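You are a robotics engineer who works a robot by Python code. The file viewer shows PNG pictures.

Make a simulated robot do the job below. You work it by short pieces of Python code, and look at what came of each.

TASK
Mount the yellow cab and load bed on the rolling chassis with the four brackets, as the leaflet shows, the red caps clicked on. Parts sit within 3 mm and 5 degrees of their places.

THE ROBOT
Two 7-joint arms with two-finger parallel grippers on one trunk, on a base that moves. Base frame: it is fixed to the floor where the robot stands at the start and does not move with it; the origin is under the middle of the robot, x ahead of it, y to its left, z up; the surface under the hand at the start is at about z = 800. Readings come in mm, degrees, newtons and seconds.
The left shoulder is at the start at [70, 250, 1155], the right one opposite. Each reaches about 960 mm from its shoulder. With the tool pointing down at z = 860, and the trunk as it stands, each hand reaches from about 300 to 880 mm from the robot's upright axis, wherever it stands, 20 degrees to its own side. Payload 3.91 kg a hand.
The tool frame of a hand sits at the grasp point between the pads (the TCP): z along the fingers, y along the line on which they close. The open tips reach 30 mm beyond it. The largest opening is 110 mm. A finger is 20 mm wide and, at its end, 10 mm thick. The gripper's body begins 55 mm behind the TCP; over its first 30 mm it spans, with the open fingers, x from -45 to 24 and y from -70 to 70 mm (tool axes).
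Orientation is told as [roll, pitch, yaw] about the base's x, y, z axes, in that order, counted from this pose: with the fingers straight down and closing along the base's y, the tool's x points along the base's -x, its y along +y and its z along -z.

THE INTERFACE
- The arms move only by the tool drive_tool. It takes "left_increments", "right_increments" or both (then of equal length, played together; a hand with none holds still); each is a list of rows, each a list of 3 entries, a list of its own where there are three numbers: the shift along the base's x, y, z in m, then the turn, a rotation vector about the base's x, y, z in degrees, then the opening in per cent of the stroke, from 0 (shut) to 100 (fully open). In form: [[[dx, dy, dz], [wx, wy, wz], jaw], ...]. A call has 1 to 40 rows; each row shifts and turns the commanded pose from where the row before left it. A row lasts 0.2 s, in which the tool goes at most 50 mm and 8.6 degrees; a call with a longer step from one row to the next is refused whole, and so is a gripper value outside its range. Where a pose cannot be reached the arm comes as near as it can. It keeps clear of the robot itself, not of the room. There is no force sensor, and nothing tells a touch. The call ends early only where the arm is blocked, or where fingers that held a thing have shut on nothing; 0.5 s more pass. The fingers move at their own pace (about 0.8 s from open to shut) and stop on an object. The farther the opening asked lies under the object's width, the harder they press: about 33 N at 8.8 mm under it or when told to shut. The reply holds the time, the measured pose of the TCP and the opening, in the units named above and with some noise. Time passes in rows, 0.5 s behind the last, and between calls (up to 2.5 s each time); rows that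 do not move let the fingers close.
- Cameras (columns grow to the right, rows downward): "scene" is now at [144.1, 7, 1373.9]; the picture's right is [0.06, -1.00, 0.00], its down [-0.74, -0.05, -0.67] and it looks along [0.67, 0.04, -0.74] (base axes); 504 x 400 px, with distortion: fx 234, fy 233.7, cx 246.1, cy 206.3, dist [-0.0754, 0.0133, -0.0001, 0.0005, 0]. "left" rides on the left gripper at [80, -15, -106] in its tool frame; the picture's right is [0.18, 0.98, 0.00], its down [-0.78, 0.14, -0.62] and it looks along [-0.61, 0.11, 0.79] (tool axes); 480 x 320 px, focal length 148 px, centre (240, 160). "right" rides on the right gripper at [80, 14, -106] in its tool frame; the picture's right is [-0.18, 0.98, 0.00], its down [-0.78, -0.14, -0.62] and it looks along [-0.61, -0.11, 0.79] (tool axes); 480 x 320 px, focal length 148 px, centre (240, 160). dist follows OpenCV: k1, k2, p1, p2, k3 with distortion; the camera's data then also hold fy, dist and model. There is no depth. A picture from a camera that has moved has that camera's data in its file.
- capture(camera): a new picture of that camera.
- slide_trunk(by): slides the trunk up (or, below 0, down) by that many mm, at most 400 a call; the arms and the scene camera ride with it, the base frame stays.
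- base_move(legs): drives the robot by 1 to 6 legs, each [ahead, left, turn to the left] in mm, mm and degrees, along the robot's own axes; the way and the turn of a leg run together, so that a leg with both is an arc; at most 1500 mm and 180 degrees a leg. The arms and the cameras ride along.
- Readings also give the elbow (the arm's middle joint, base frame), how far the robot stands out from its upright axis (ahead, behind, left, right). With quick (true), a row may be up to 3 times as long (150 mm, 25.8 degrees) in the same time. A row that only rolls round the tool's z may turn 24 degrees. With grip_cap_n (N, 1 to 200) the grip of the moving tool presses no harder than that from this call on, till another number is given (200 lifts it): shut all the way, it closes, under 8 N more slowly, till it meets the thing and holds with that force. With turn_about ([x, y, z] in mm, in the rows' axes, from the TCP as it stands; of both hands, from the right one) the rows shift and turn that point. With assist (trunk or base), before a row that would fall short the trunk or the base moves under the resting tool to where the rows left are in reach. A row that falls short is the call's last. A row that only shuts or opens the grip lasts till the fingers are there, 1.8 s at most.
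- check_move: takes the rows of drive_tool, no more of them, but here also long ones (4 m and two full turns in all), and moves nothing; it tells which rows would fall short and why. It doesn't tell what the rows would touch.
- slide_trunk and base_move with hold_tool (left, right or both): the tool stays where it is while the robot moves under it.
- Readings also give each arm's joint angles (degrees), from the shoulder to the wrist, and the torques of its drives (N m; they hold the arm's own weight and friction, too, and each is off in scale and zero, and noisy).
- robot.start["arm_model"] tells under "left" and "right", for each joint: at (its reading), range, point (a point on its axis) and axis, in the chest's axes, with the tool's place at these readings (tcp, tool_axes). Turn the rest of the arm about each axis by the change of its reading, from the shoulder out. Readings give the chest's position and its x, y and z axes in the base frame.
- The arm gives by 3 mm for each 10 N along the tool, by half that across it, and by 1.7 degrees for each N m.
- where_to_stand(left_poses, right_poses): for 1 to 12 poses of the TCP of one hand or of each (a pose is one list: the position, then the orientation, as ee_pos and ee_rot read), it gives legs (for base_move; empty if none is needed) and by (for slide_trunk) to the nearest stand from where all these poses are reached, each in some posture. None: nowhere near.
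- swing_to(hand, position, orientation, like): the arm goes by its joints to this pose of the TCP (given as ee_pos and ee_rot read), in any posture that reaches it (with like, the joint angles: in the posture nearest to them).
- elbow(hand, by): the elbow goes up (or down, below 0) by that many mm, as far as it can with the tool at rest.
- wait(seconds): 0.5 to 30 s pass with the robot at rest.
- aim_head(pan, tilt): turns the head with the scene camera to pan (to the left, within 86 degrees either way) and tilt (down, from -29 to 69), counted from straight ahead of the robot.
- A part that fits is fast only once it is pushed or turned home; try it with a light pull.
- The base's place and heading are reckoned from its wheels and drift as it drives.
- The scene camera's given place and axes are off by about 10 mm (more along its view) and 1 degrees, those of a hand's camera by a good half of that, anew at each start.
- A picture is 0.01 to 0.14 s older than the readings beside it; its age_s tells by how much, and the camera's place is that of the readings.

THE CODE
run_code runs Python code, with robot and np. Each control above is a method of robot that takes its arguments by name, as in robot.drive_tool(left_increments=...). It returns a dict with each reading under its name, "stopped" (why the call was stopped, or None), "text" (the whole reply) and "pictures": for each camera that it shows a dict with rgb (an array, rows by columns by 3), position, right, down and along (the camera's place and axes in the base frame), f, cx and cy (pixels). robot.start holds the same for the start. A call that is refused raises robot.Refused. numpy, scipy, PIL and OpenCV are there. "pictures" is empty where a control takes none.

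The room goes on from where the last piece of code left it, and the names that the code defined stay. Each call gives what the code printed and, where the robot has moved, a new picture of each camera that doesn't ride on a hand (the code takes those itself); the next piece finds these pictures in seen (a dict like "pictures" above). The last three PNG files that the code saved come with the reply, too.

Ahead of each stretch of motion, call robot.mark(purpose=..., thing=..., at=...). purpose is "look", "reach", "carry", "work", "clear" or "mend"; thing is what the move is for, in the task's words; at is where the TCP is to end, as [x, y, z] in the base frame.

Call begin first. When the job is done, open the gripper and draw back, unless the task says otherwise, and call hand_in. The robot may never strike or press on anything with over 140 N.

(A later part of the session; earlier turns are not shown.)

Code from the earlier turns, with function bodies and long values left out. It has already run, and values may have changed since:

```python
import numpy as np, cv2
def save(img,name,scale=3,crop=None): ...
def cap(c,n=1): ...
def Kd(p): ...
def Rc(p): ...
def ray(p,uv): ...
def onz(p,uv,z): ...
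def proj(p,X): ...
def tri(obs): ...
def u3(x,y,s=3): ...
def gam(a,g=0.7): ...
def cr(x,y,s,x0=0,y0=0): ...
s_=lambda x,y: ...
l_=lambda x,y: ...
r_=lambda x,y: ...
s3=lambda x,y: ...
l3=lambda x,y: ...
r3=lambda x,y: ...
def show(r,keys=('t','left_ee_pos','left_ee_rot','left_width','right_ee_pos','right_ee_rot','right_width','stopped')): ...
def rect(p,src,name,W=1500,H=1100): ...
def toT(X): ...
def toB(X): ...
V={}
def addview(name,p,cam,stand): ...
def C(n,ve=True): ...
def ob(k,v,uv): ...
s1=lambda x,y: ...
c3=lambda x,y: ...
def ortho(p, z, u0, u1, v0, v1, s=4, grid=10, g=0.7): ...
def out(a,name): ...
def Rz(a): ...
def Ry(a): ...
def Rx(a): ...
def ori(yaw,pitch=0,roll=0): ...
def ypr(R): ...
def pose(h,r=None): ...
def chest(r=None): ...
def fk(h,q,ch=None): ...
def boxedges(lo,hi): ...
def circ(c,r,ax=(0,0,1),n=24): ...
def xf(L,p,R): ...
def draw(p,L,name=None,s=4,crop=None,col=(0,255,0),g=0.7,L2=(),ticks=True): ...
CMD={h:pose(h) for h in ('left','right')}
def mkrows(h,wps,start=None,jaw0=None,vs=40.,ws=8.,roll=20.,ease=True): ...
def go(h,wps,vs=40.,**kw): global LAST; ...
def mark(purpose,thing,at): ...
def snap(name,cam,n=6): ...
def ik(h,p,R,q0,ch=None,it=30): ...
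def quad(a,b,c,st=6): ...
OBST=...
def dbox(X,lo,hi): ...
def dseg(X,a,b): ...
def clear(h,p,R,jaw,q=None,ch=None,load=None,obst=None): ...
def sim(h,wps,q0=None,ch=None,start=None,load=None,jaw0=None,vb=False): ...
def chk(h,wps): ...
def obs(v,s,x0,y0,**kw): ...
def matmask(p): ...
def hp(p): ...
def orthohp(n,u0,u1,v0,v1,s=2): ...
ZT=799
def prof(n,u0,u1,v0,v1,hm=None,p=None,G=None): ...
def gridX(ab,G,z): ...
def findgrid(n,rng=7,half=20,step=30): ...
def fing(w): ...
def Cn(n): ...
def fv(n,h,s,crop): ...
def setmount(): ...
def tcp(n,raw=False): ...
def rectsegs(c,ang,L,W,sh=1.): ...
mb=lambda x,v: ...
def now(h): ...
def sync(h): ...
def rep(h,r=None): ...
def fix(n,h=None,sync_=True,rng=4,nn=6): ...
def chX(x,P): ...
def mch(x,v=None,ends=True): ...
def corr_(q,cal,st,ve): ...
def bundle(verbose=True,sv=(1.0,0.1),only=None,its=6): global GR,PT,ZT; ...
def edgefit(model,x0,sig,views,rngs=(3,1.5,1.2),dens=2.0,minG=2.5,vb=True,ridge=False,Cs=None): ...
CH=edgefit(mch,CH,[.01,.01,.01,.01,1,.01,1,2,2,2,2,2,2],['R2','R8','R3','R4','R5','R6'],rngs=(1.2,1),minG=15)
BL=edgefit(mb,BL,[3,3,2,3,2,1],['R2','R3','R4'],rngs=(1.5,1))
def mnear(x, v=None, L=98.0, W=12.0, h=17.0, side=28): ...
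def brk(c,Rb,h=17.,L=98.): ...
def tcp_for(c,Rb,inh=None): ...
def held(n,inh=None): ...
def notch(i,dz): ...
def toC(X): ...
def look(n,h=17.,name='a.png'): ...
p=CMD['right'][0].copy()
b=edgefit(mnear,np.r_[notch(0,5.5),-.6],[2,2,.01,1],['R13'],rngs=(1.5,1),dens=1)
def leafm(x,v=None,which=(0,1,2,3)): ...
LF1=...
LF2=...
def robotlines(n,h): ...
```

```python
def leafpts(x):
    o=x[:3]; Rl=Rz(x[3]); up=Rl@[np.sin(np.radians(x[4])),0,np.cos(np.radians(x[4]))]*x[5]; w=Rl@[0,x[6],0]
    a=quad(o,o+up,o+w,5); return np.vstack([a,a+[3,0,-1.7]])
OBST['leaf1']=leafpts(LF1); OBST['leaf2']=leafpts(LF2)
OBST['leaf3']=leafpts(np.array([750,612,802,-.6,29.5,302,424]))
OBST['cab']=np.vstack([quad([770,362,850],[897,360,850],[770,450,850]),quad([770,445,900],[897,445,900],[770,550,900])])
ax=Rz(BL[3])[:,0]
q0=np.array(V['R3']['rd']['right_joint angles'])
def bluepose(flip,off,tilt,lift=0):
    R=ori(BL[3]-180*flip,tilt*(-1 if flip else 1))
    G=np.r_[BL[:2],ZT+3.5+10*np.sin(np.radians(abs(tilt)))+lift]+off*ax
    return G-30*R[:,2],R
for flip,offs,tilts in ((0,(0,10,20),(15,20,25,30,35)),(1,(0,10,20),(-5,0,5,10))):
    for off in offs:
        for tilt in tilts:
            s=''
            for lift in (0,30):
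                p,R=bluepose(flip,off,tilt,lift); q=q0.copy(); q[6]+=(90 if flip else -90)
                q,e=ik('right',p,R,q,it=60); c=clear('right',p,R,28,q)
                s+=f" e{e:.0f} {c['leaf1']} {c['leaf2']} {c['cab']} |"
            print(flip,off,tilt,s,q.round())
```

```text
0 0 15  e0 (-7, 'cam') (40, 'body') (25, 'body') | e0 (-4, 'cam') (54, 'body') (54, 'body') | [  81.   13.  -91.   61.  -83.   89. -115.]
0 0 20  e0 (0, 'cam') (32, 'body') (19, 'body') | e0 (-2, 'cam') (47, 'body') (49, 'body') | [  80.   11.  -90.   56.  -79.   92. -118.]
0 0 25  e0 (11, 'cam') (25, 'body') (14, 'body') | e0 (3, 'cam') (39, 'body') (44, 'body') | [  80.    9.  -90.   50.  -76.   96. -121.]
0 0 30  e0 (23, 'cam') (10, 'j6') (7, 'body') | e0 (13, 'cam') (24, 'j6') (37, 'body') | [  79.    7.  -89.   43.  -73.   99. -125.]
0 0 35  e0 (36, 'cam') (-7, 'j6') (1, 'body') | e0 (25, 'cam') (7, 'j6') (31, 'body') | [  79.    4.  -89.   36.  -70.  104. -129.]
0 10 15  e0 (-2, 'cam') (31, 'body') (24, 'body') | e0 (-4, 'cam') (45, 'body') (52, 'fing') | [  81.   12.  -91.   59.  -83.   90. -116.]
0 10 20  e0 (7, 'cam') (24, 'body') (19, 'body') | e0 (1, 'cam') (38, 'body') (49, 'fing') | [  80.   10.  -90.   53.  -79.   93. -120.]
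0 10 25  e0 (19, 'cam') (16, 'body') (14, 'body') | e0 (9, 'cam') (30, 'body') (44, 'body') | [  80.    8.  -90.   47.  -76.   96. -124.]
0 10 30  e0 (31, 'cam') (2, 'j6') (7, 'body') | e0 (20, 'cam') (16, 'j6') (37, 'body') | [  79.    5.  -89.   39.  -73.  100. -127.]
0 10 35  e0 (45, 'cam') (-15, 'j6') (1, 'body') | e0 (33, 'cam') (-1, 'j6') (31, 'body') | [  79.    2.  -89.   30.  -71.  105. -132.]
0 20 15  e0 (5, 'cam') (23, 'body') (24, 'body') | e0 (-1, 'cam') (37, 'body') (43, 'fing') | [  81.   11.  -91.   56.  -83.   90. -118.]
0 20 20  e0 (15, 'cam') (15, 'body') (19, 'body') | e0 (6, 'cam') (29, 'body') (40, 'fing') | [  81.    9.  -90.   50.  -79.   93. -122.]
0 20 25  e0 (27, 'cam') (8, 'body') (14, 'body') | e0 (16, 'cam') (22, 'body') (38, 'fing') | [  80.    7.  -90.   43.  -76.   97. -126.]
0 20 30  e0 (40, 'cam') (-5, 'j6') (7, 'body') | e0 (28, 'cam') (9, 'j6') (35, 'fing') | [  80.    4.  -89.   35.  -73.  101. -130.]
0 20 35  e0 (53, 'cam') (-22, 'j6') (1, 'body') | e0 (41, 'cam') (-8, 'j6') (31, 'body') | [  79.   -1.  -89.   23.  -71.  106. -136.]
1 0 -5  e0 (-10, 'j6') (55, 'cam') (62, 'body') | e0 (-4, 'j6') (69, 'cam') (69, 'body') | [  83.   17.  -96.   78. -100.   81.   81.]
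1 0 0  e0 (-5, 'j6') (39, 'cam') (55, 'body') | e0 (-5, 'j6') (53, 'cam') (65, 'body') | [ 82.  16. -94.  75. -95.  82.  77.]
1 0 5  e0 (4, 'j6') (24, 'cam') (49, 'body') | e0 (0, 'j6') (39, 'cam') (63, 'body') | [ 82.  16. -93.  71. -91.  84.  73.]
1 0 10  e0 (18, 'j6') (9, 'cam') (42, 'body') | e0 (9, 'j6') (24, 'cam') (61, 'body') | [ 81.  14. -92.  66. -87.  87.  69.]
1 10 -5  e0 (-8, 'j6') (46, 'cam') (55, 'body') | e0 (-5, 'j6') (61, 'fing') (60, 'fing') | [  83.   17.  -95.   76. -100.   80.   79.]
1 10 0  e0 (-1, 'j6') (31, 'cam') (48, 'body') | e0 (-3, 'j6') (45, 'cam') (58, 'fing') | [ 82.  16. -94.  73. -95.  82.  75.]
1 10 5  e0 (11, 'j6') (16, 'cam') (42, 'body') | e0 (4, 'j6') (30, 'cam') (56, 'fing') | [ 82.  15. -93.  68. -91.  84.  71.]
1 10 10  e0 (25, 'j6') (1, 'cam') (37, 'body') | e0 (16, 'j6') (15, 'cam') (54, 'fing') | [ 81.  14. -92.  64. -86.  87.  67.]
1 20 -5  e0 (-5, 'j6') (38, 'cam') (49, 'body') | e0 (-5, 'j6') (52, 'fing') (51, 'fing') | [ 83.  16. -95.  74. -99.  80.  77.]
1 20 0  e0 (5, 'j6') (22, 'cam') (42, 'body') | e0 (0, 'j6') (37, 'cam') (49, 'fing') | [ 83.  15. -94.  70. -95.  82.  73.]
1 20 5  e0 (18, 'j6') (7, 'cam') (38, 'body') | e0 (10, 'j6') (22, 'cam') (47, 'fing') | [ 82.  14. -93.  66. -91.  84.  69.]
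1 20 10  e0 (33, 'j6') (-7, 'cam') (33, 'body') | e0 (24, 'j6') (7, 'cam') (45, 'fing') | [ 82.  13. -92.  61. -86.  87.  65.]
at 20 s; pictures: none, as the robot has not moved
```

```python
ph,Rh=bluepose(0,6,26,27); pg,Rg=bluepose(0,6,26,0); print(ph,pg)
wp=[([560,235,935],ori(-9,13),None),([690,275,895],Rh,None),(ph+[0,-20,2],Rh,None,30),(ph,Rh,None,12)]
sim('right',wp[:2]);sim('right',wp); sim('right',wp+[(pg,Rg,None)]); chk('right',wp+[(pg,Rg,None)])
mark('reach','blue bracket',pg)
go('right',wp[:3])
fix('R14'); fix('S14')
b=edgefit(mb,BL,[3,3,.01,3,.01,.01],['R14'],rngs=(2,1)); print(BL)
draw('R14',mb(BL,0),'a.png',3);draw('S14',robotlines('S14','right'),'b.png',6,(200,90,400,250));
```

```text
[701.85 334.   859.64] [701.85 334.   832.64]
q [  83.   18.  -91.   58.  -72.   98. -122.] elbow [ 477.   27. 1108.] 15 {'leaf1': (60, 'body', 11), 'leaf2': (42, 'body', 14), 'leaf3': (291, 'body', 14), 'wall': (118, 'j6', 14), 'cab': (86, 'body', 14)}
q [  80.    8.  -92.   46.  -73.   96. -124.] elbow [ 485.   94. 1089.] 19 {'leaf1': (9, 'cam', 18), 'leaf2': (27, 'body', 16), 'leaf3': (227, 'body', 18), 'wall': (107, 'j6', 16), 'cab': (39, 'body', 18)}
q [  79.    7.  -93.   44.  -74.   94. -126.] elbow [ 483.  100. 1076.] 21 {'leaf1': (9, 'cam', 18), 'leaf2': (18, 'body', 20), 'leaf3': (224, 'body', 20), 'wall': (107, 'j6', 16), 'cab': (12, 'body', 20)}
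13 every row is in reach
right t 22.2 pos [701.96 314.5  861.93] ypr [-17.56  26.09  -0.05] w 28.3 | cmd-meas [-0.11 -0.5  -0.29] [ 0.02 -0.1  -0.03] | stopped None
   q [81.1, 11.8, -92.0, 50.9, -72.5, 95.5, -123.2] tau [29.39, -1.23, 8.64, 1.26, 0.14, 0.04, -0.15] elbow [ 481.   66. 1091.] chest [  26.  381. 1154.]
R14 grid 58 ver [ 0.97 -1.15 -0.09  0.07 -0.   -0.09] tcp [702.91 313.48 861.82] [-17.61  26.1    0.02] cmd-tcp [-1.06  0.52 -0.18]
S14 grid 44 ver [-0.02  0.03  0.21 -0.    0.    0.01]
fit [683.79 339.59 815.27 -17.66  98.3   11.83] +- [0.16 0.07 0.01 0.1  0.01 0.01] n 78 med px 0.10
[683.59 339.78 815.27 -17.56  98.3   11.83]
at 22 s; pictures: scene, a.png, b.png
```

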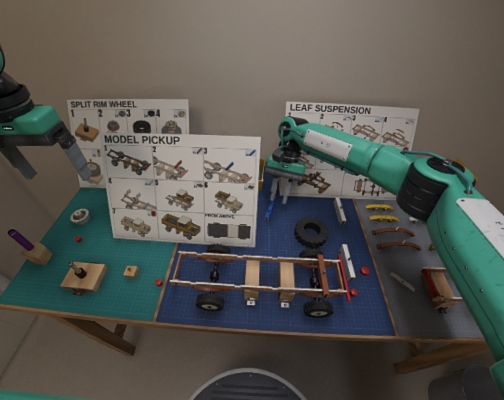

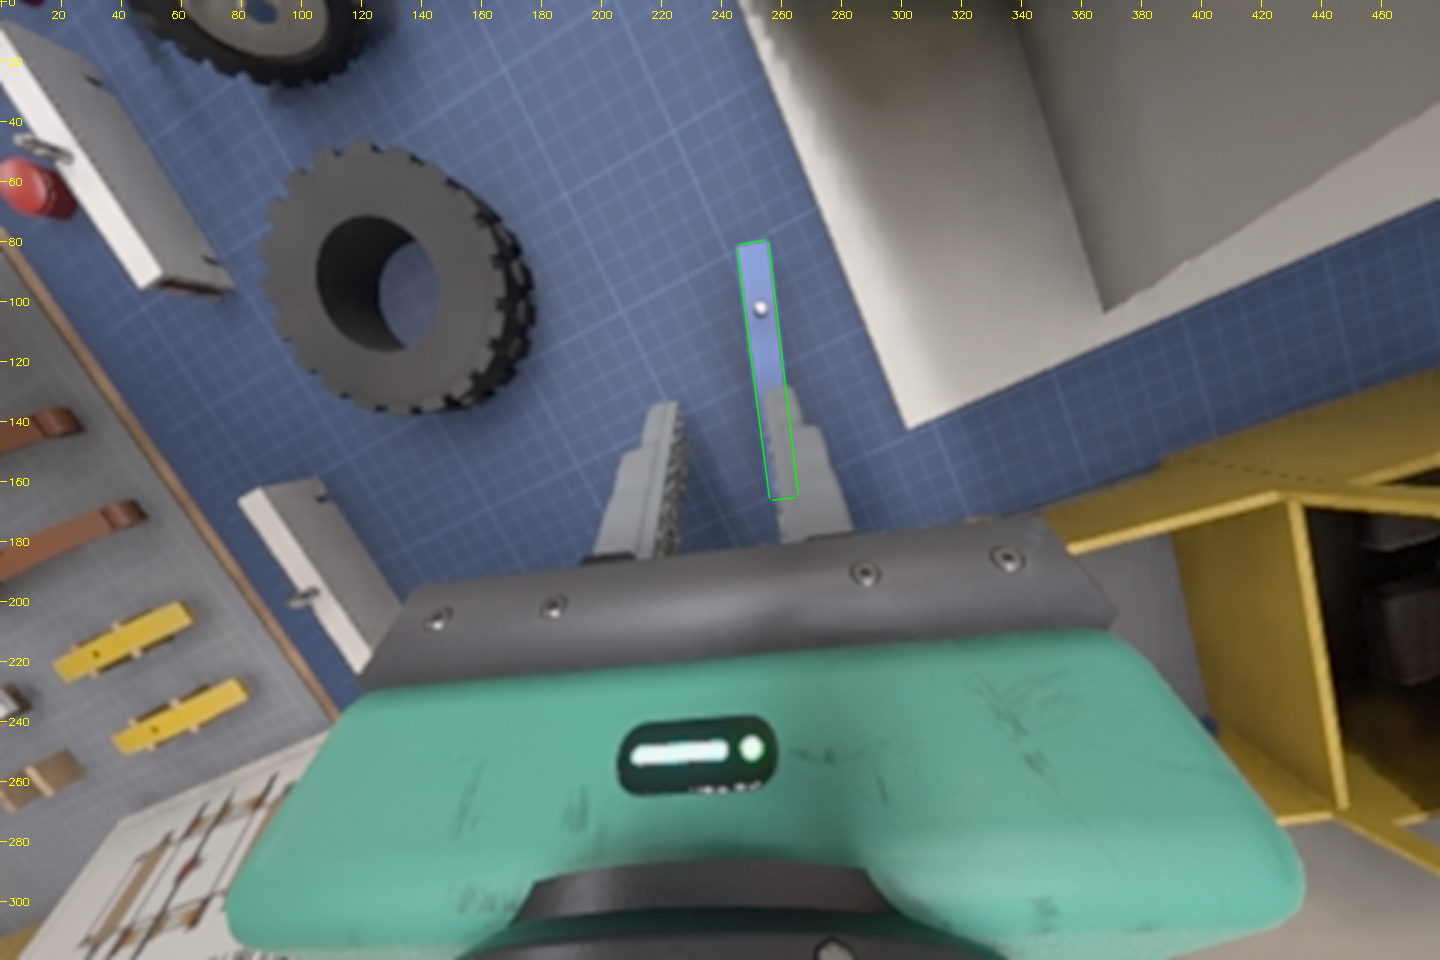

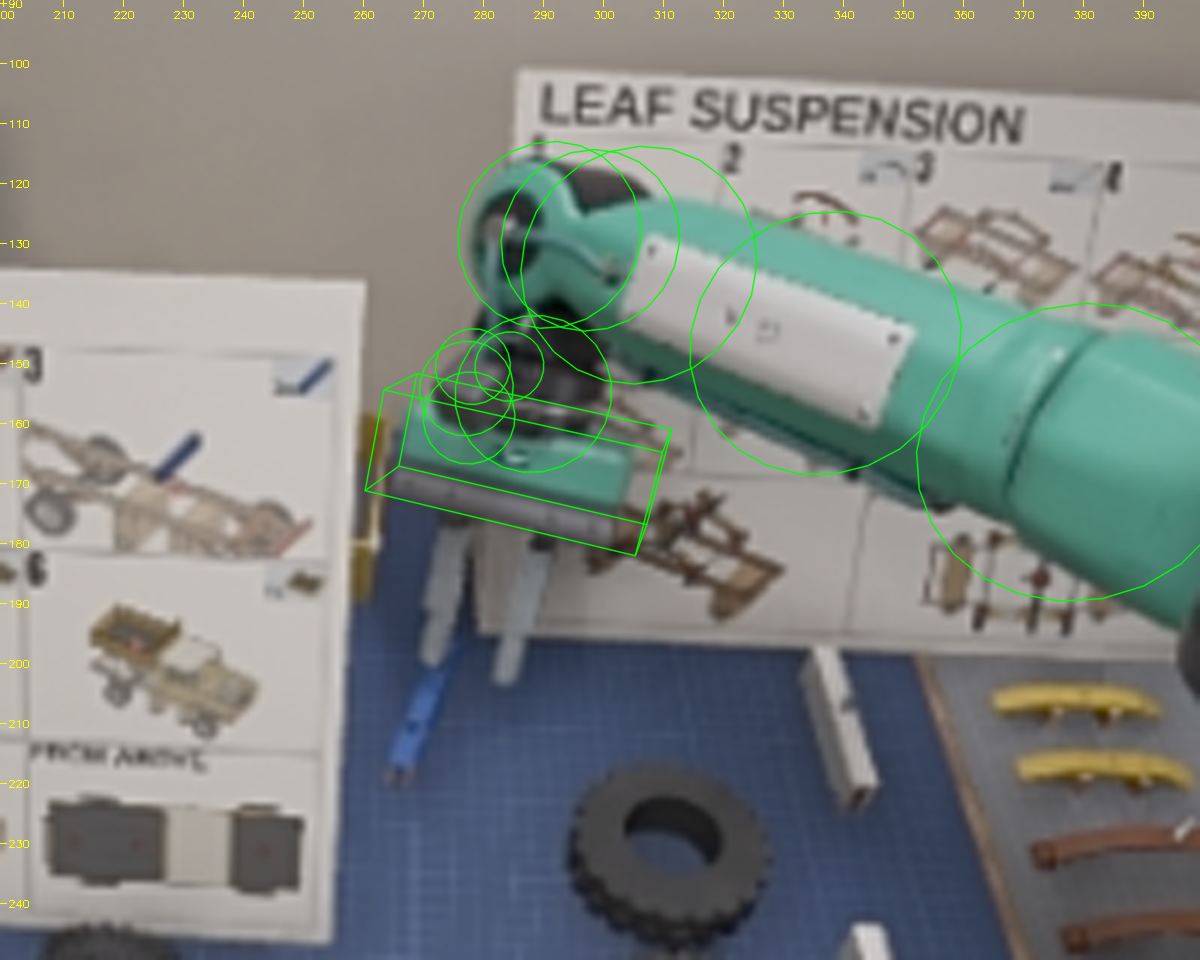

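```python
oy=-0.8*Rg[:,1]
go('right',[(ph+oy+[0,0,-3],Rh,None,11),(pg+oy,Rg,None,12)])
fix('R15')
b=edgefit(mb,BL,[3,3,.01,3,.01,.01],['R15'],rngs=(2,1))
px=np.round(proj(C('R15'),BL[:3]-38*ax)).astype(int); col=V['R15']['rgb'][px[1],px[0]].astype(int); print(col)
draw('R15',mb(BL,0),'a.png',3);
if np.linalg.norm(b[:2]-BL[:2])<1.5 and col[2]>170:
    go('right',[(None,None,0)])
    fix('R16'); draw('R16',mb(BL,0),'b.png',10,(195,75,290,190));
```

```text
right t 23.3 pos [701.31 333.93 831.01] ypr [-17.56  25.9   -0.03] w 28.3 | cmd-meas [ 0.3  -0.69  1.63] [ 0.06  0.08 -0.02] | stopped None
   q [78.8, 8.6, -92.6, 47.2, -73.7, 93.6, -124.1] tau [29.63, -1.71, 7.99, 1.65, 0.2, 0.05, -0.16] elbow [ 482.   92. 1078.] chest [  26.  381. 1154.]
R15 grid 49 ver [ 0.32 -0.11  0.47  0.07  0.07 -0.09] tcp [701.43 333.95 831.43] [-17.62  25.99   0.02] cmd-tcp [ 0.17 -0.71  1.21]
fit [683.66 339.67 815.27 -17.67  98.3   11.83] +- [0.12 0.05 0.01 0.08 0.01 0.01] n 107 med px 0.10
[108 132 199]
right t 23.9 pos [700.1  334.12 831.99] ypr [-17.69  25.95  -0.05] w 11.1 | cmd-meas [ 1.34 -0.18 -0.56] [0.07 0.03 0.04] | stopped None
   q [78.9, 8.5, -92.6, 47.1, -73.6, 93.7, -124.1] tau [29.21, -2.16, 8.24, 1.83, 0.31, 0.08, -0.11] elbow [ 483.   93. 1076.] chest [  26.  381. 1154.]
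R16 grid 53 ver [ 1.72 -0.67  0.61  0.02  0.05  0.02] tcp [701.71 333.5  832.58] [-17.66  26.    -0.04] cmd-tcp [-0.28  0.45 -1.15]
at 24 s; pictures: scene, a.png, b.png
```

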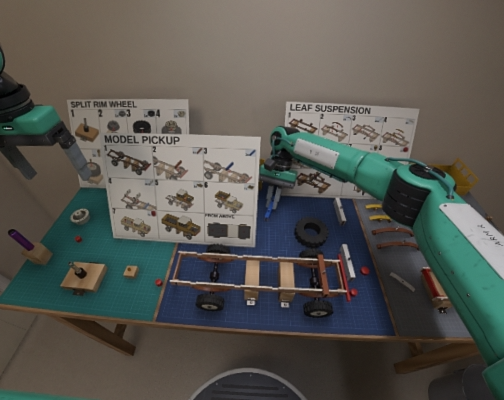

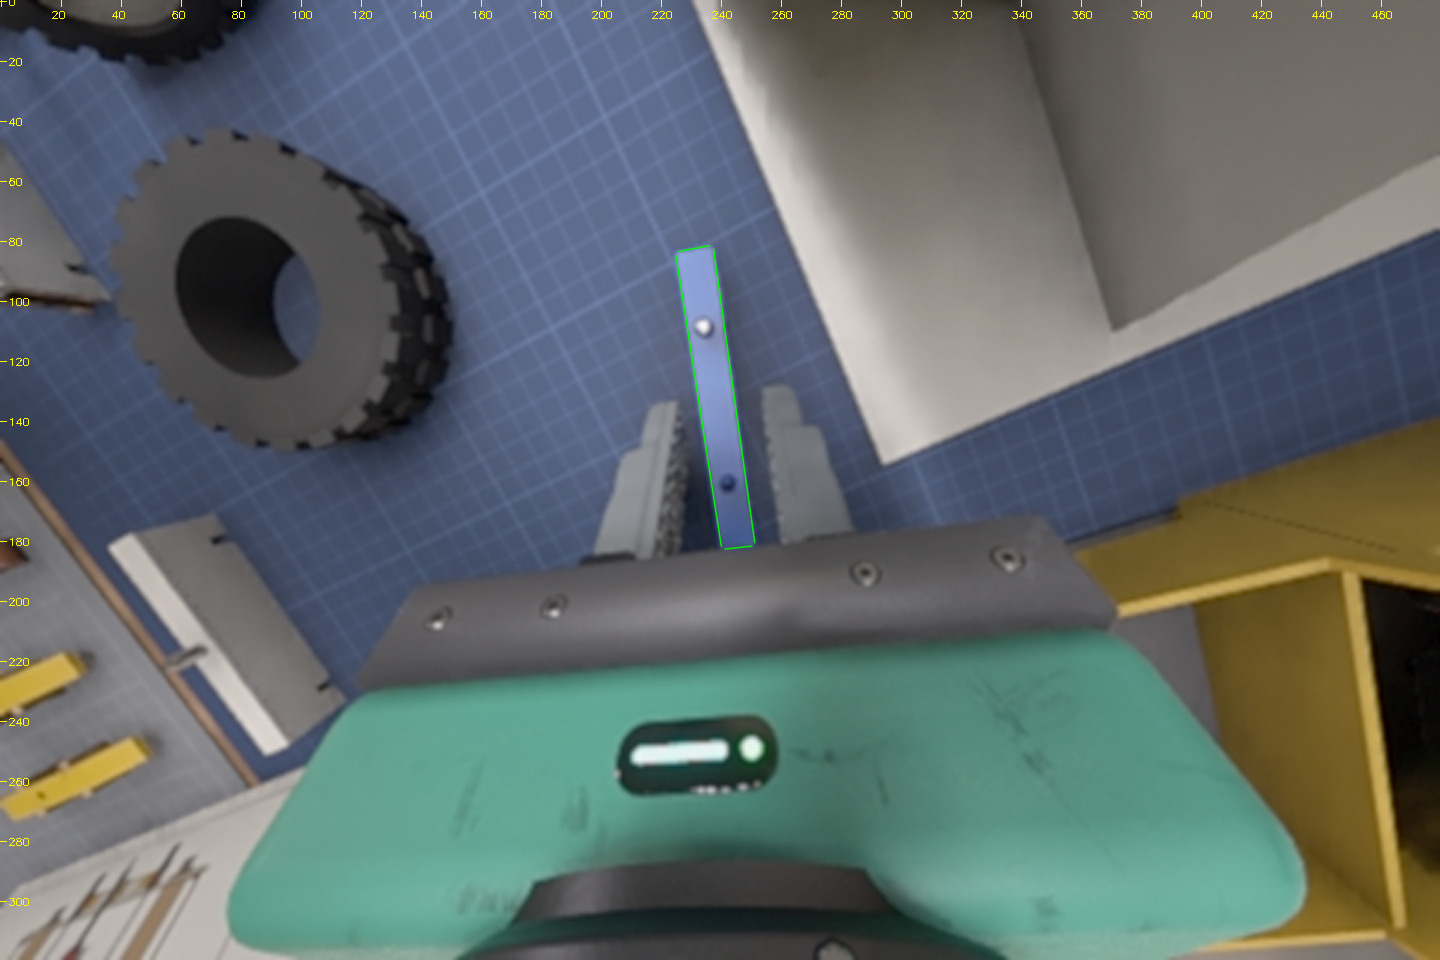

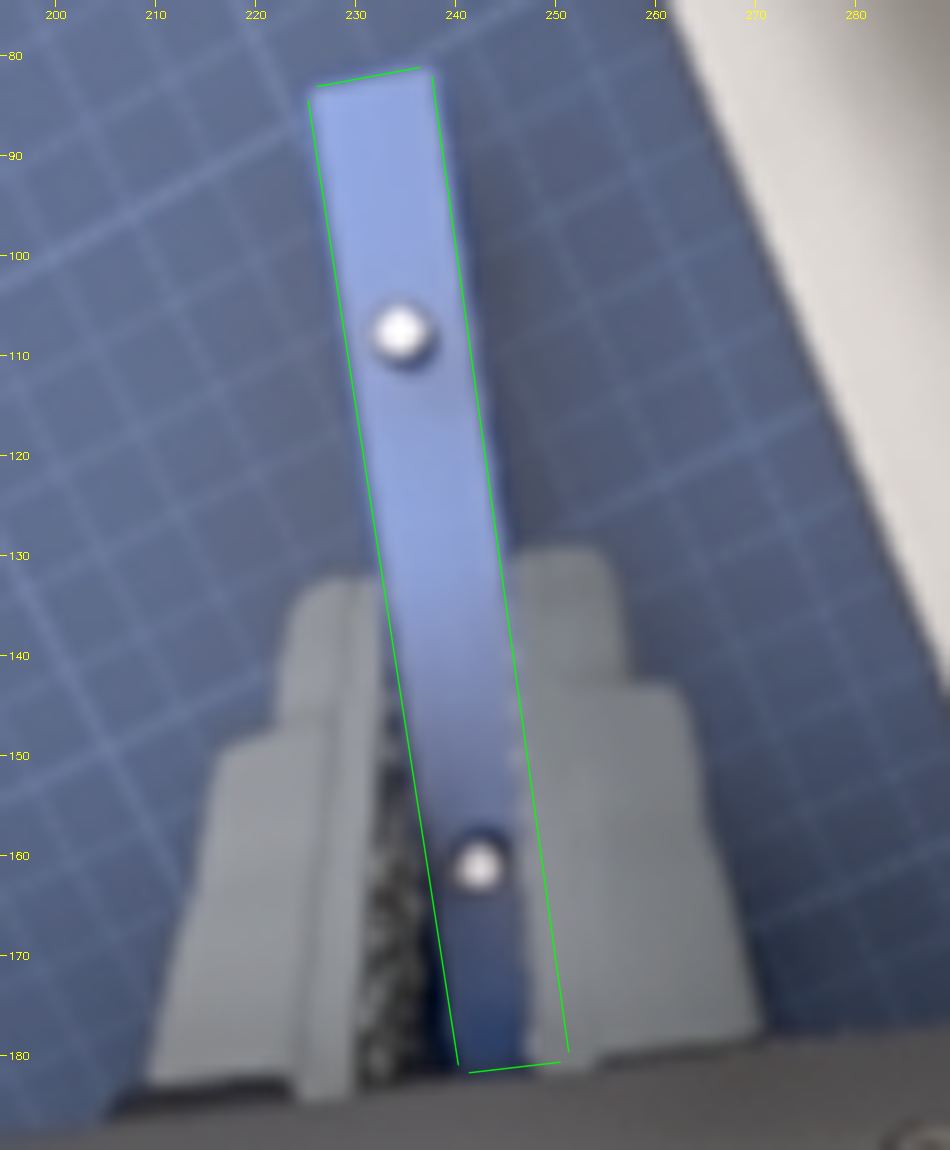

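```python
b=edgefit(lambda x,v:mnear(x,L=98.3,side=42),np.r_[BL[:3],BL[3]],[2,2,.01,1],['R16'],rngs=(1.5,1),dens=1)
p,R=tcp('R16'); INH=((b[:3]-p)@R,R.T@Rz(b[3])); print(INH[0],b[3]-ypr(R)[0])
pt,Rt=tcp_for(notch(1,17.3+22),Rz(CH[1]))
wp=[(p+[0,-2,18],None,None,12),(p+[-5,-50,55],None,None,30),([590,275,935],ori(-10,26),None),(pt+[10,-5,8],Rt,None),(pt,Rt,None)]
sim('right',wp); chk('right',wp)
mark('carry','blue bracket',pt-[0,0,34])
go('right',wp)
look('R17'); draw('R17',mch(CH),'b.png',3);
```

```text
fit [683.83 340.08 815.27 -17.36] +- [0.09 0.08 0.01 0.16] n 99 med px 0.09
[ 9.52  0.86 23.9 ] 0.2986799983599653
q [ 84.  26. -91. 108. -71.  91. -97.] elbow [ 459.  -27. 1115.] 20 {'leaf1': (14, 'cam', 1), 'leaf2': (22, 'body', 0), 'leaf3': (226, 'body', 0), 'wall': (107, 'j6', 0), 'cab': (21, 'body', 0)}
13 every row is in reach
right t 26.9 pos [444.04 337.06 928.3 ] ypr [-0.69 25.92 -0.01] w 11.0 | cmd-meas [ 2.08  0.08 -0.8 ] [-0.03  0.08 -0.19] | stopped None
   q [84.4, 26.4, -91.9, 109.0, -70.5, 90.2, -96.7] tau [22.11, -0.53, 10.65, 1.43, 0.48, -0.14, -0.18] elbow [ 461.  -27. 1120.] chest [  27.  379. 1155.]
R17 grid 29 ver [ 0.46 -0.21 -0.67  0.03  0.01 -0.05] tcp [444.47 336.92 927.61] [-0.72 25.93  0.03] cmd-tcp [ 1.66  0.22 -0.12]
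held at [ -1.64 338.01  39.39] [ 0.07 -0.07  0.14]
at 27 s; pictures: scene, a.png, b.png
```

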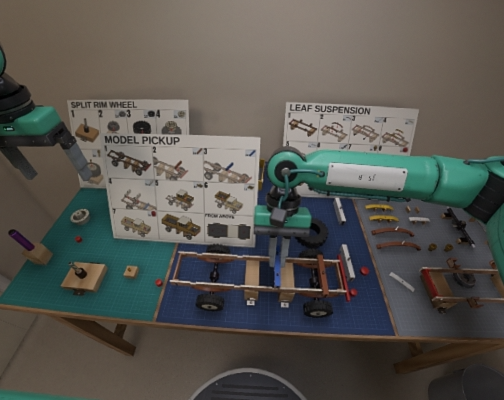

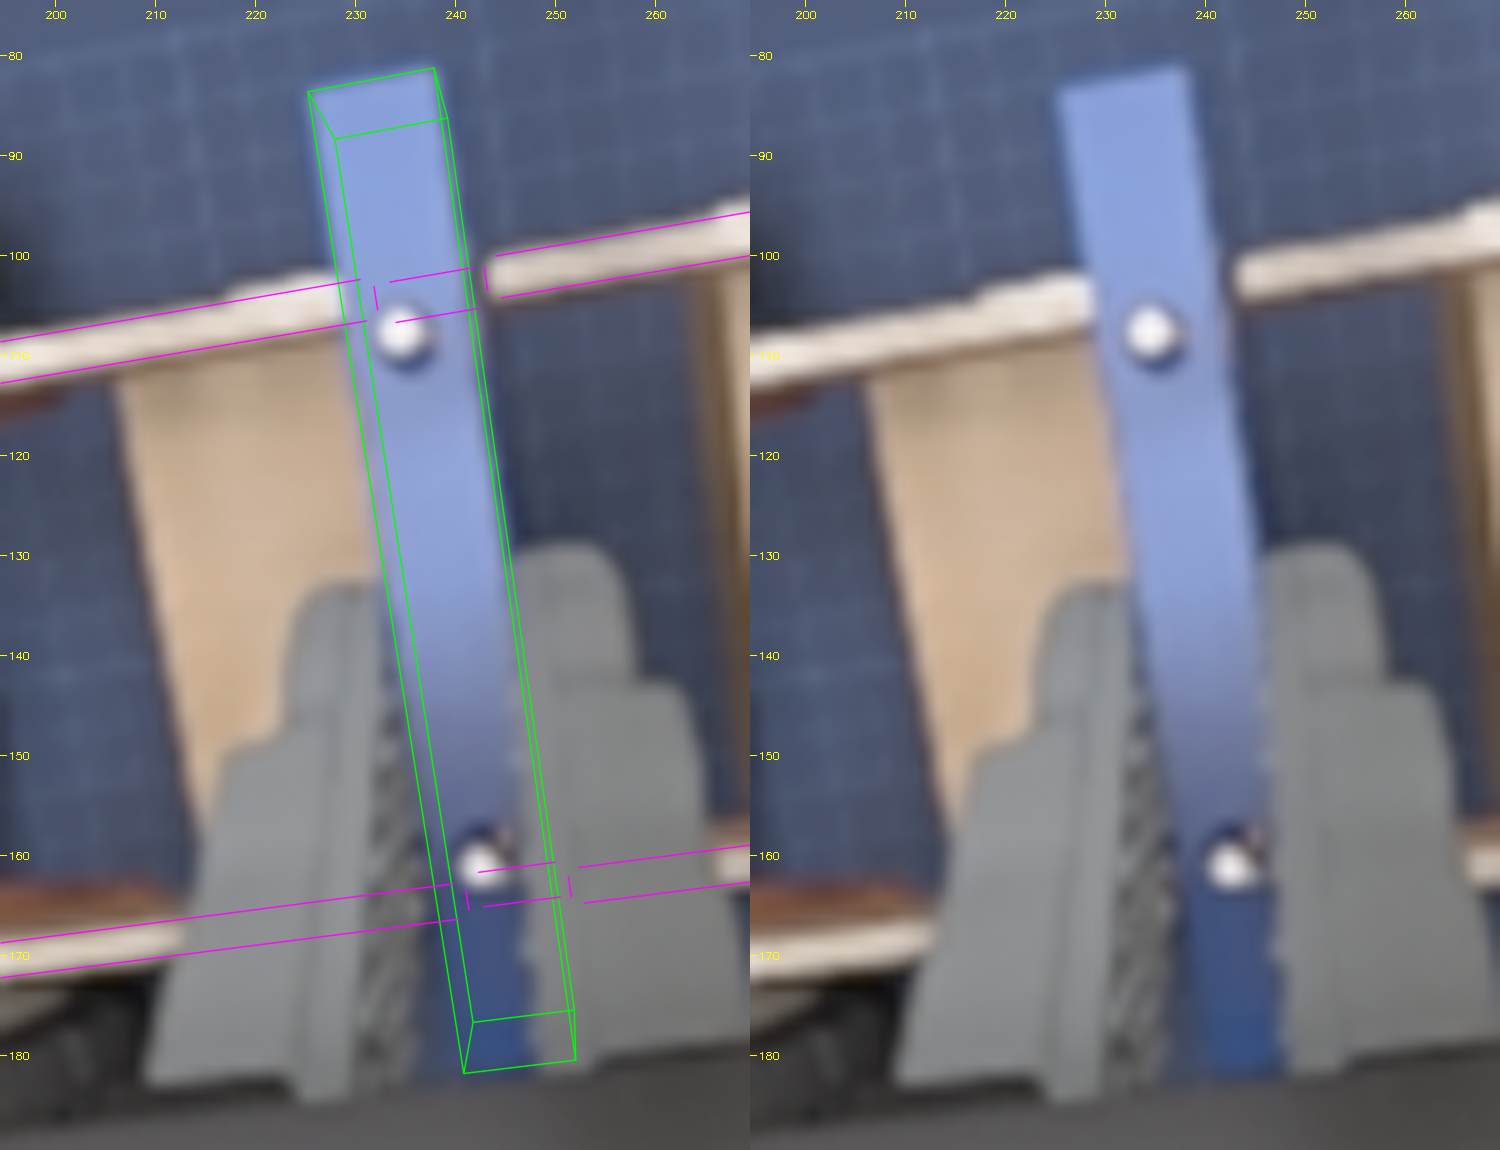

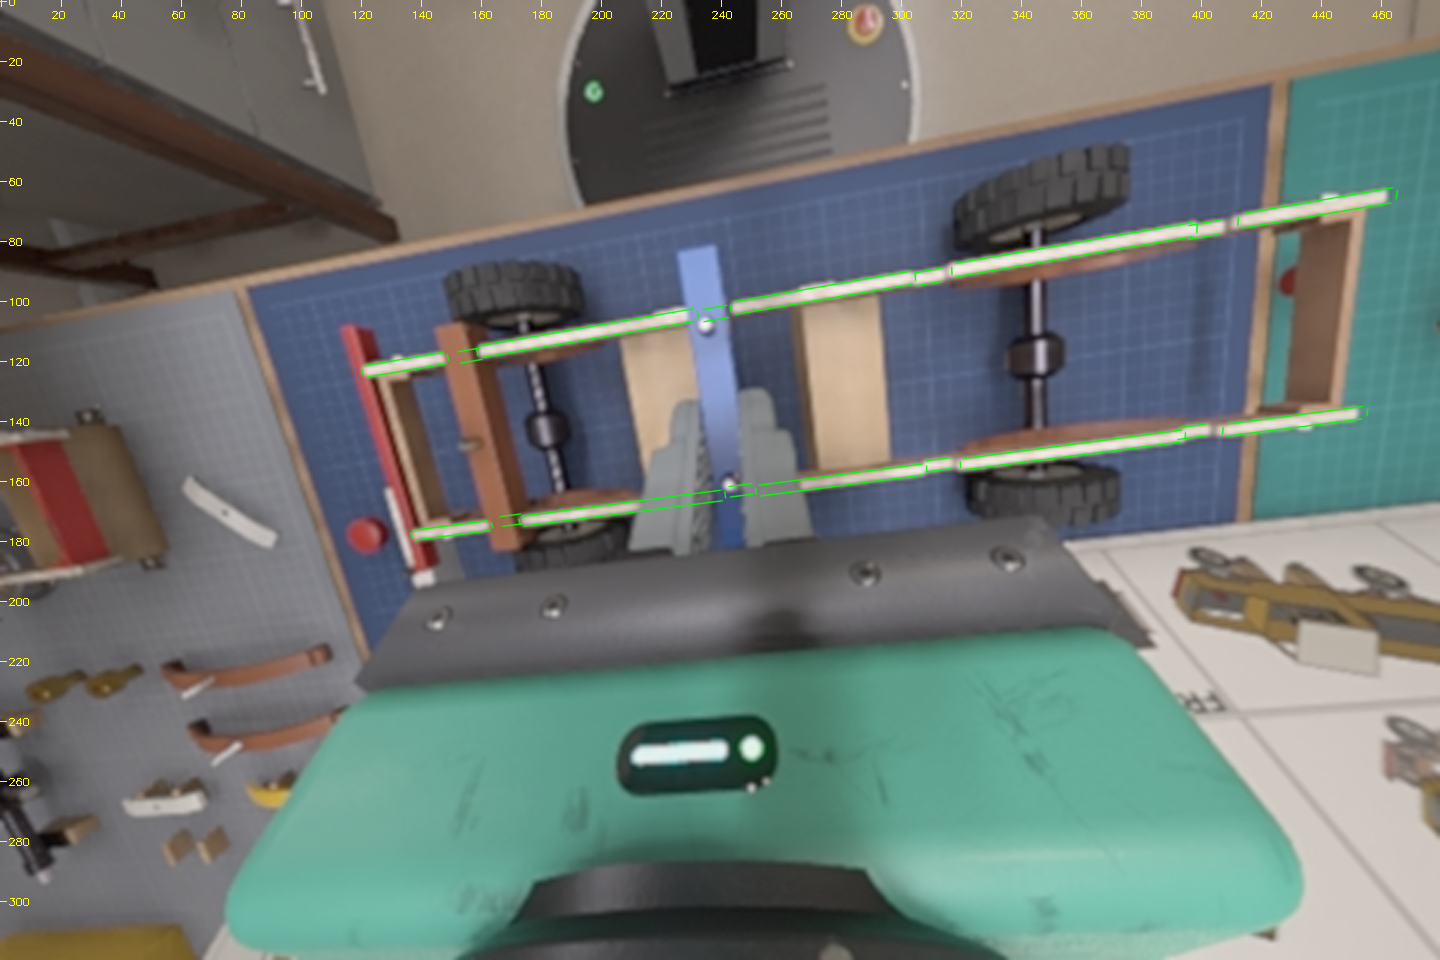

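```python
CH[7]=229.8; CH[8]=338.6
go('right',[(*tcp_for(notch(1,27),Rz(CH[1])),None,13),(*tcp_for(notch(1,20.5),Rz(CH[1])),None,7)])
look('R18'); c=toC(held('R18')[0])
if abs(c[0])<2 and abs(c[1]-CH[8])<2:
    mark('work','blue bracket',tcp_for(notch(1,5.4),Rz(CH[1]))[0])
    go('right',[(*tcp_for(notch(1,19.3),Rz(CH[1])),None),(*tcp_for(notch(1,13.3),Rz(CH[1])),None,3.1)])
    look('R19')
```

```text
right t 27.7 pos [445.75 339.56 908.48] ypr [-0.73 25.96 -0.01] w 11.0 | cmd-meas [ 0.38 -2.09  0.22] [-0.03  0.04 -0.15] | stopped None
   q [82.8, 26.1, -92.9, 108.0, -72.4, 89.3, -97.7] tau [22.59, -1.25, 10.73, 2.24, 0.24, -0.14, -0.12] elbow [ 459.  -28. 1109.] chest [  27.  379. 1155.]
R18 grid 27 ver [ 1.26 -1.78 -0.55  0.04 -0.03 -0.  ] tcp [447.07 337.85 907.93] [-0.72 25.94  0.03] cmd-tcp [-0.94 -0.39  0.77]
held at [  0.95 338.98  19.71] [ 0.07 -0.07  0.14]
right t 28.6 pos [446.01 338.15 901.1 ] ypr [-1.33 26.15 -0.06] w 11.0 | cmd-meas [ 0.12 -0.69  0.39] [ 0.01 -0.15  0.43] | stopped None
   q [82.2, 26.2, -93.2, 107.8, -72.9, 88.9, -97.7] tau [22.72, -1.25, 10.7, 0.62, -0.07, -0.14, -0.19] elbow [ 457.  -29. 1104.] chest [  26.  379. 1155.]
R19 grid 24 ver [ 0.56 -0.93  0.61  0.01 -0.01  0.07] tcp [446.6  337.26 901.72] [-1.26 26.14 -0.05] cmd-tcp [-0.47  0.2  -0.22]
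held at [  0.43 338.52  13.57] [-0.01  0.14 -0.36]
at 29 s; pictures: scene, a.png
```

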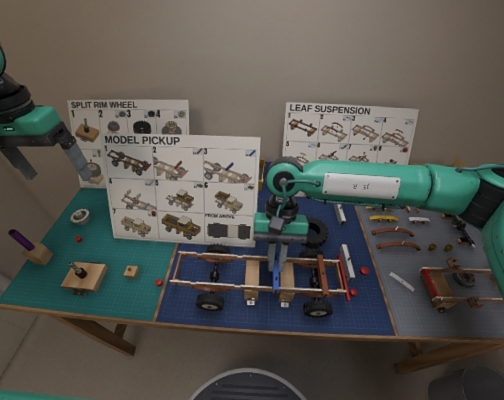

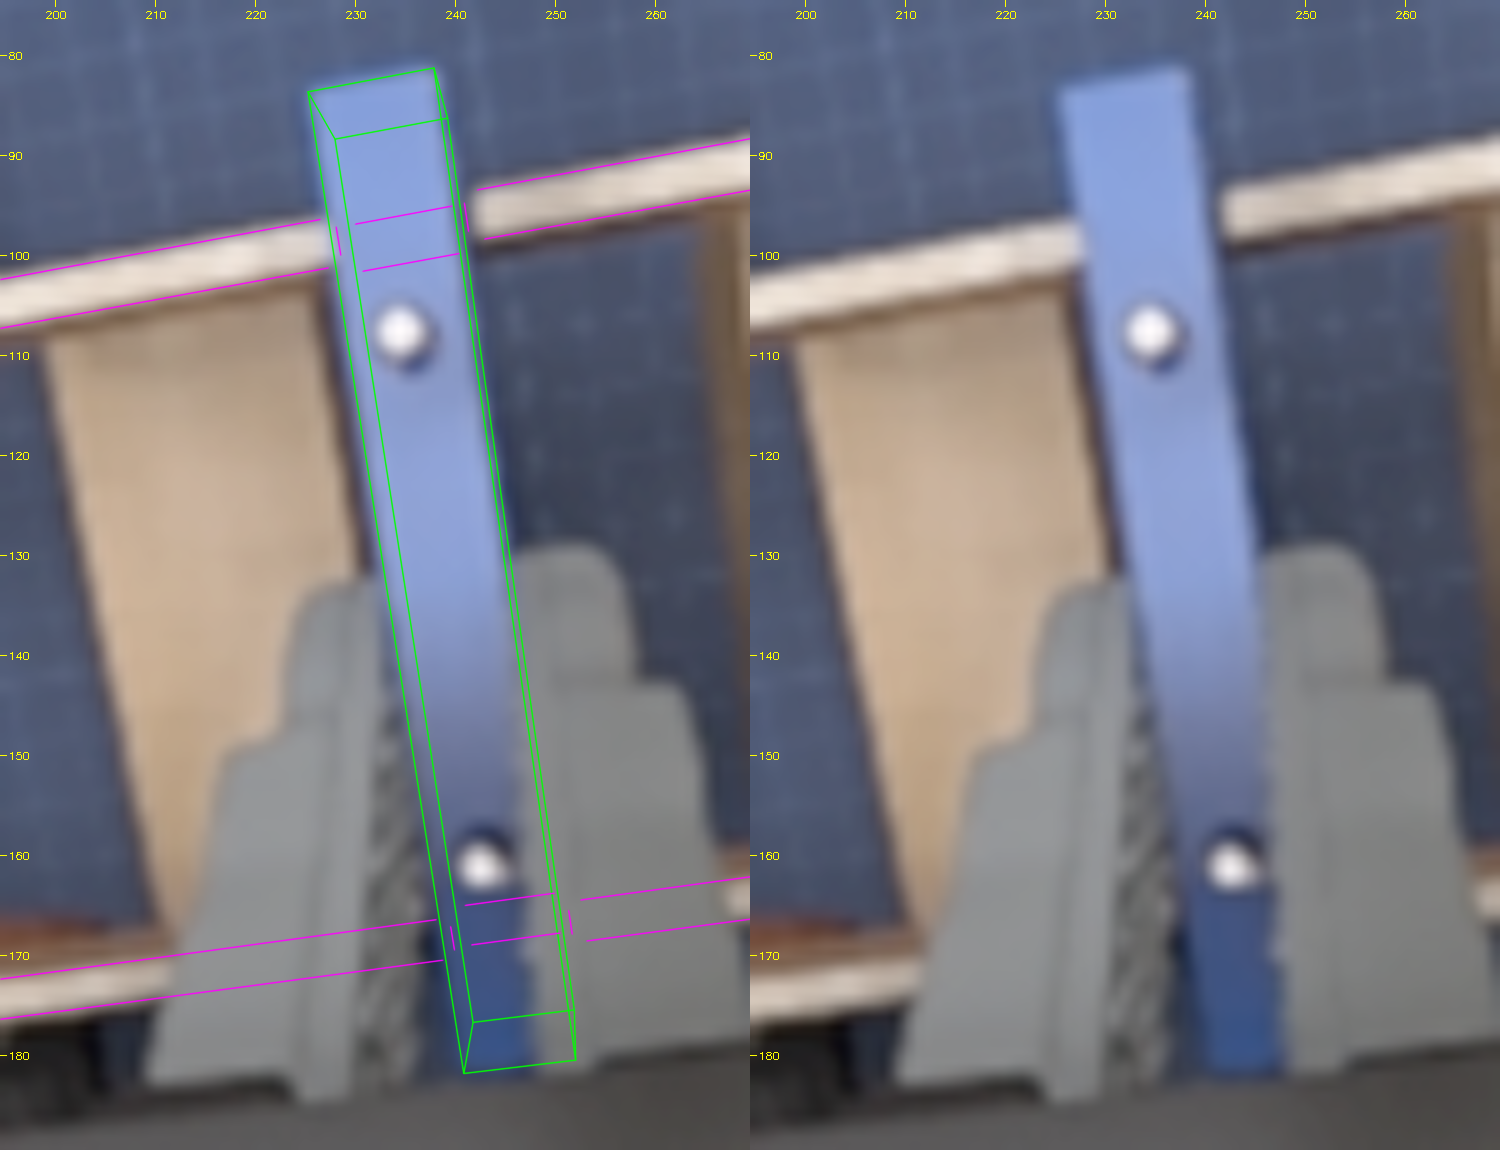

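```python
go('right',[(CMD['right'][0]+[-0.3,0.1,-10.2],None,None,2.6)])
look('R20')
```

```text
right t 29.7 pos [445.42 338.77 893.51] ypr [-1.04 26.    0.19] w 11.0 | cmd-meas [ 0.88 -1.42 -2.  ] [-0.21  0.15 -0.12] | stopped None
   q [81.4, 26.0, -93.6, 107.4, -73.8, 88.4, -98.1] tau [20.63, -1.17, 8.59, -0.16, -1.0, -0.16, -0.12] elbow [ 458.  -29. 1099.] chest [  24.  379. 1156.]
R20 grid 24 ver [ 0.97 -0.35 -0.02 -0.11 -0.01 -0.01] tcp [446.41 338.16 893.52] [-1.1  25.99  0.06] cmd-tcp [-0.11 -0.81 -2.  ]
held at [  0.28 339.42   5.32] [ 0.1  -0.01 -0.25]
at 30 s; pictures: scene, a.png
```

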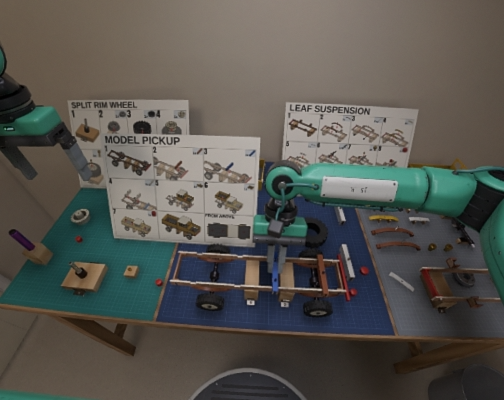

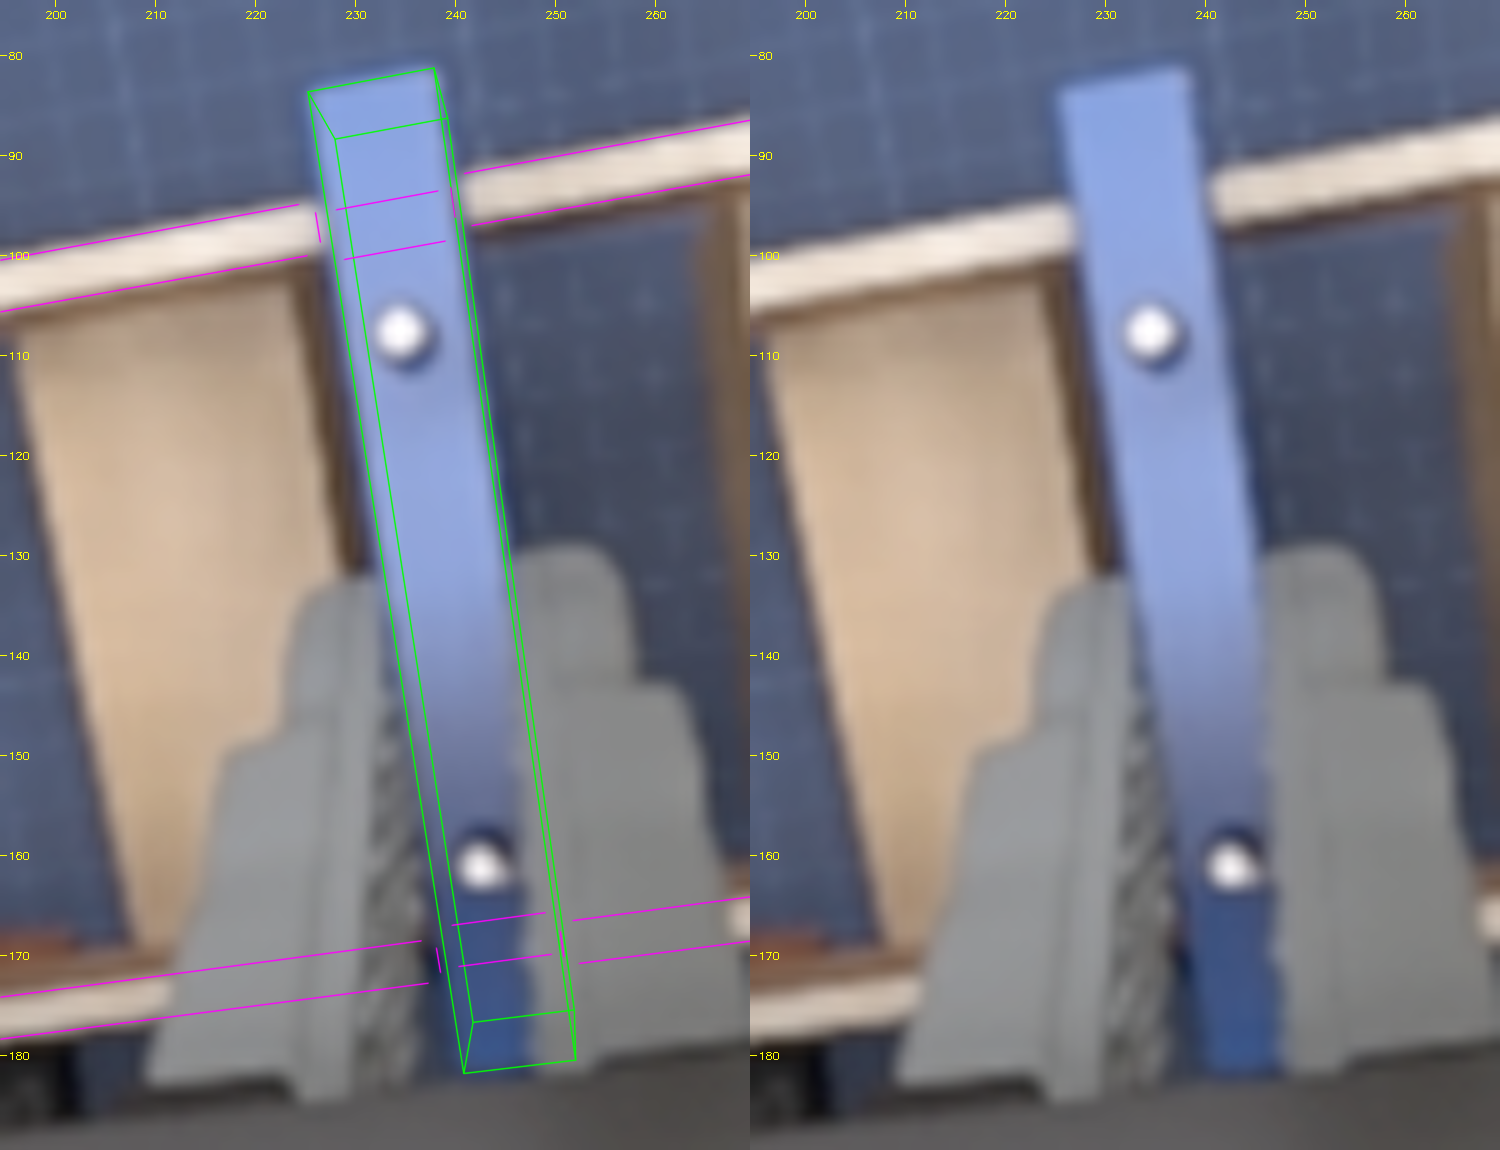

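```python
CH[8]=339.3
W1=edgefit(mb,[495,138,824.3,0,98.3,12],[3,3,2,3,.2,.3],['R2','R8','R14','R1'],rngs=(2.5,1.5,1),minG=10)
W2=edgefit(mb,[679,120,824.3,0,98.3,12],[3,3,2,3,.2,.3],['R2','R5','R14','R15','R1'],rngs=(2.5,1.5,1),minG=10)
p=CMD['right'][0].copy()
Rg=ori(W1[3]); pg=np.r_[W1[:2],836]-0.8*Rg[:,1]; ph=pg+[0,0,45]
mark('clear','blue bracket',p+[15,0,45])
go('right',[(p+[0,0.5,2],None,None),(None,None,28),(p+[10,0,42],None,None,22)])
fix('R21')
wp=[([490,150,935],Rg,None),(ph+[0,0,25],None,None),(ph,None,None,25)]
sim('right',wp)
mark('reach','white bracket',pg)
go('right',wp); fix('R22')
b=edgefit(mb,W1,[3,3,.01,3,.01,.01],['R22'],rngs=(2,1))
draw('R21',brk(notch(1,5.4),Rz(CH[1]))+brk(notch(0,5.4),Rz(CH[1])),'a.png',3);draw('R22',mb(W1,0),'b.png',3);
```

```text
fit [494.44 137.74 823.72   0.39  98.51  13.29] +- [0.17 0.11 0.12 0.09 0.18 0.08] n 230 med px 0.10
fit [679.28 119.54 823.82   0.28  98.54  13.18] +- [0.11 0.15 0.1  0.07 0.15 0.07] n 272 med px 0.09
right t 31.3 pos [455.37 338.19 934.82] ypr [-1.11 26.08 -0.02] w 28.2 | cmd-meas [ 1.04 -0.02  0.7 ] [ 0.07 -0.09 -0.02] | stopped None
   q [84.4, 26.1, -90.8, 106.9, -70.0, 91.7, -97.6] tau [22.22, -2.06, 10.37, 1.34, 0.41, -0.07, -0.15] elbow [ 456.  -27. 1120.] chest [  27.  379. 1156.]
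R21 grid 30 ver [ 1.66 -0.7  -0.87  0.02 -0.02 -0.04] tcp [457.07 337.52 933.96] [-1.14 26.06  0.  ] cmd-tcp [-0.66  0.65  1.56]
q [  83.   56.  -96.  122. -100.   82. -114.] elbow [ 332. -192. 1126.] 13 {'leaf1': (90, 'body', 0), 'leaf2': (247, 'body', 12), 'leaf3': (358, 'body', 0), 'wall': (346, 'j6', 0), 'cab': (259, 'body', 0)}
right t 33.1 pos [490.91 136.48 880.4 ] ypr [ 0.47 -0.04 -0.15] w 28.2 | cmd-meas [3.54 0.46 0.6 ] [ 0.15  0.04 -0.08] | stopped None
   q [82.9, 56.7, -96.0, 122.8, -99.9, 82.2, -113.3] tau [17.87, 0.41, 9.53, 2.27, -0.23, -0.08, -0.14] elbow [ 330. -196. 1126.] chest [  25.  380. 1157.]
R22 grid 26 ver [ 0.86 -0.59 -0.81  0.03  0.03  0.02] tcp [491.72 135.97 879.54] [ 0.49 -0.01 -0.12] cmd-tcp [2.73 0.97 1.46]
fit [494.11 137.78 823.72   0.33  98.51  13.29] +- [0.13 0.05 0.01 0.1  0.01 0.01] n 81 med px 0.10
at 33 s; pictures: scene, a.png, b.png
```

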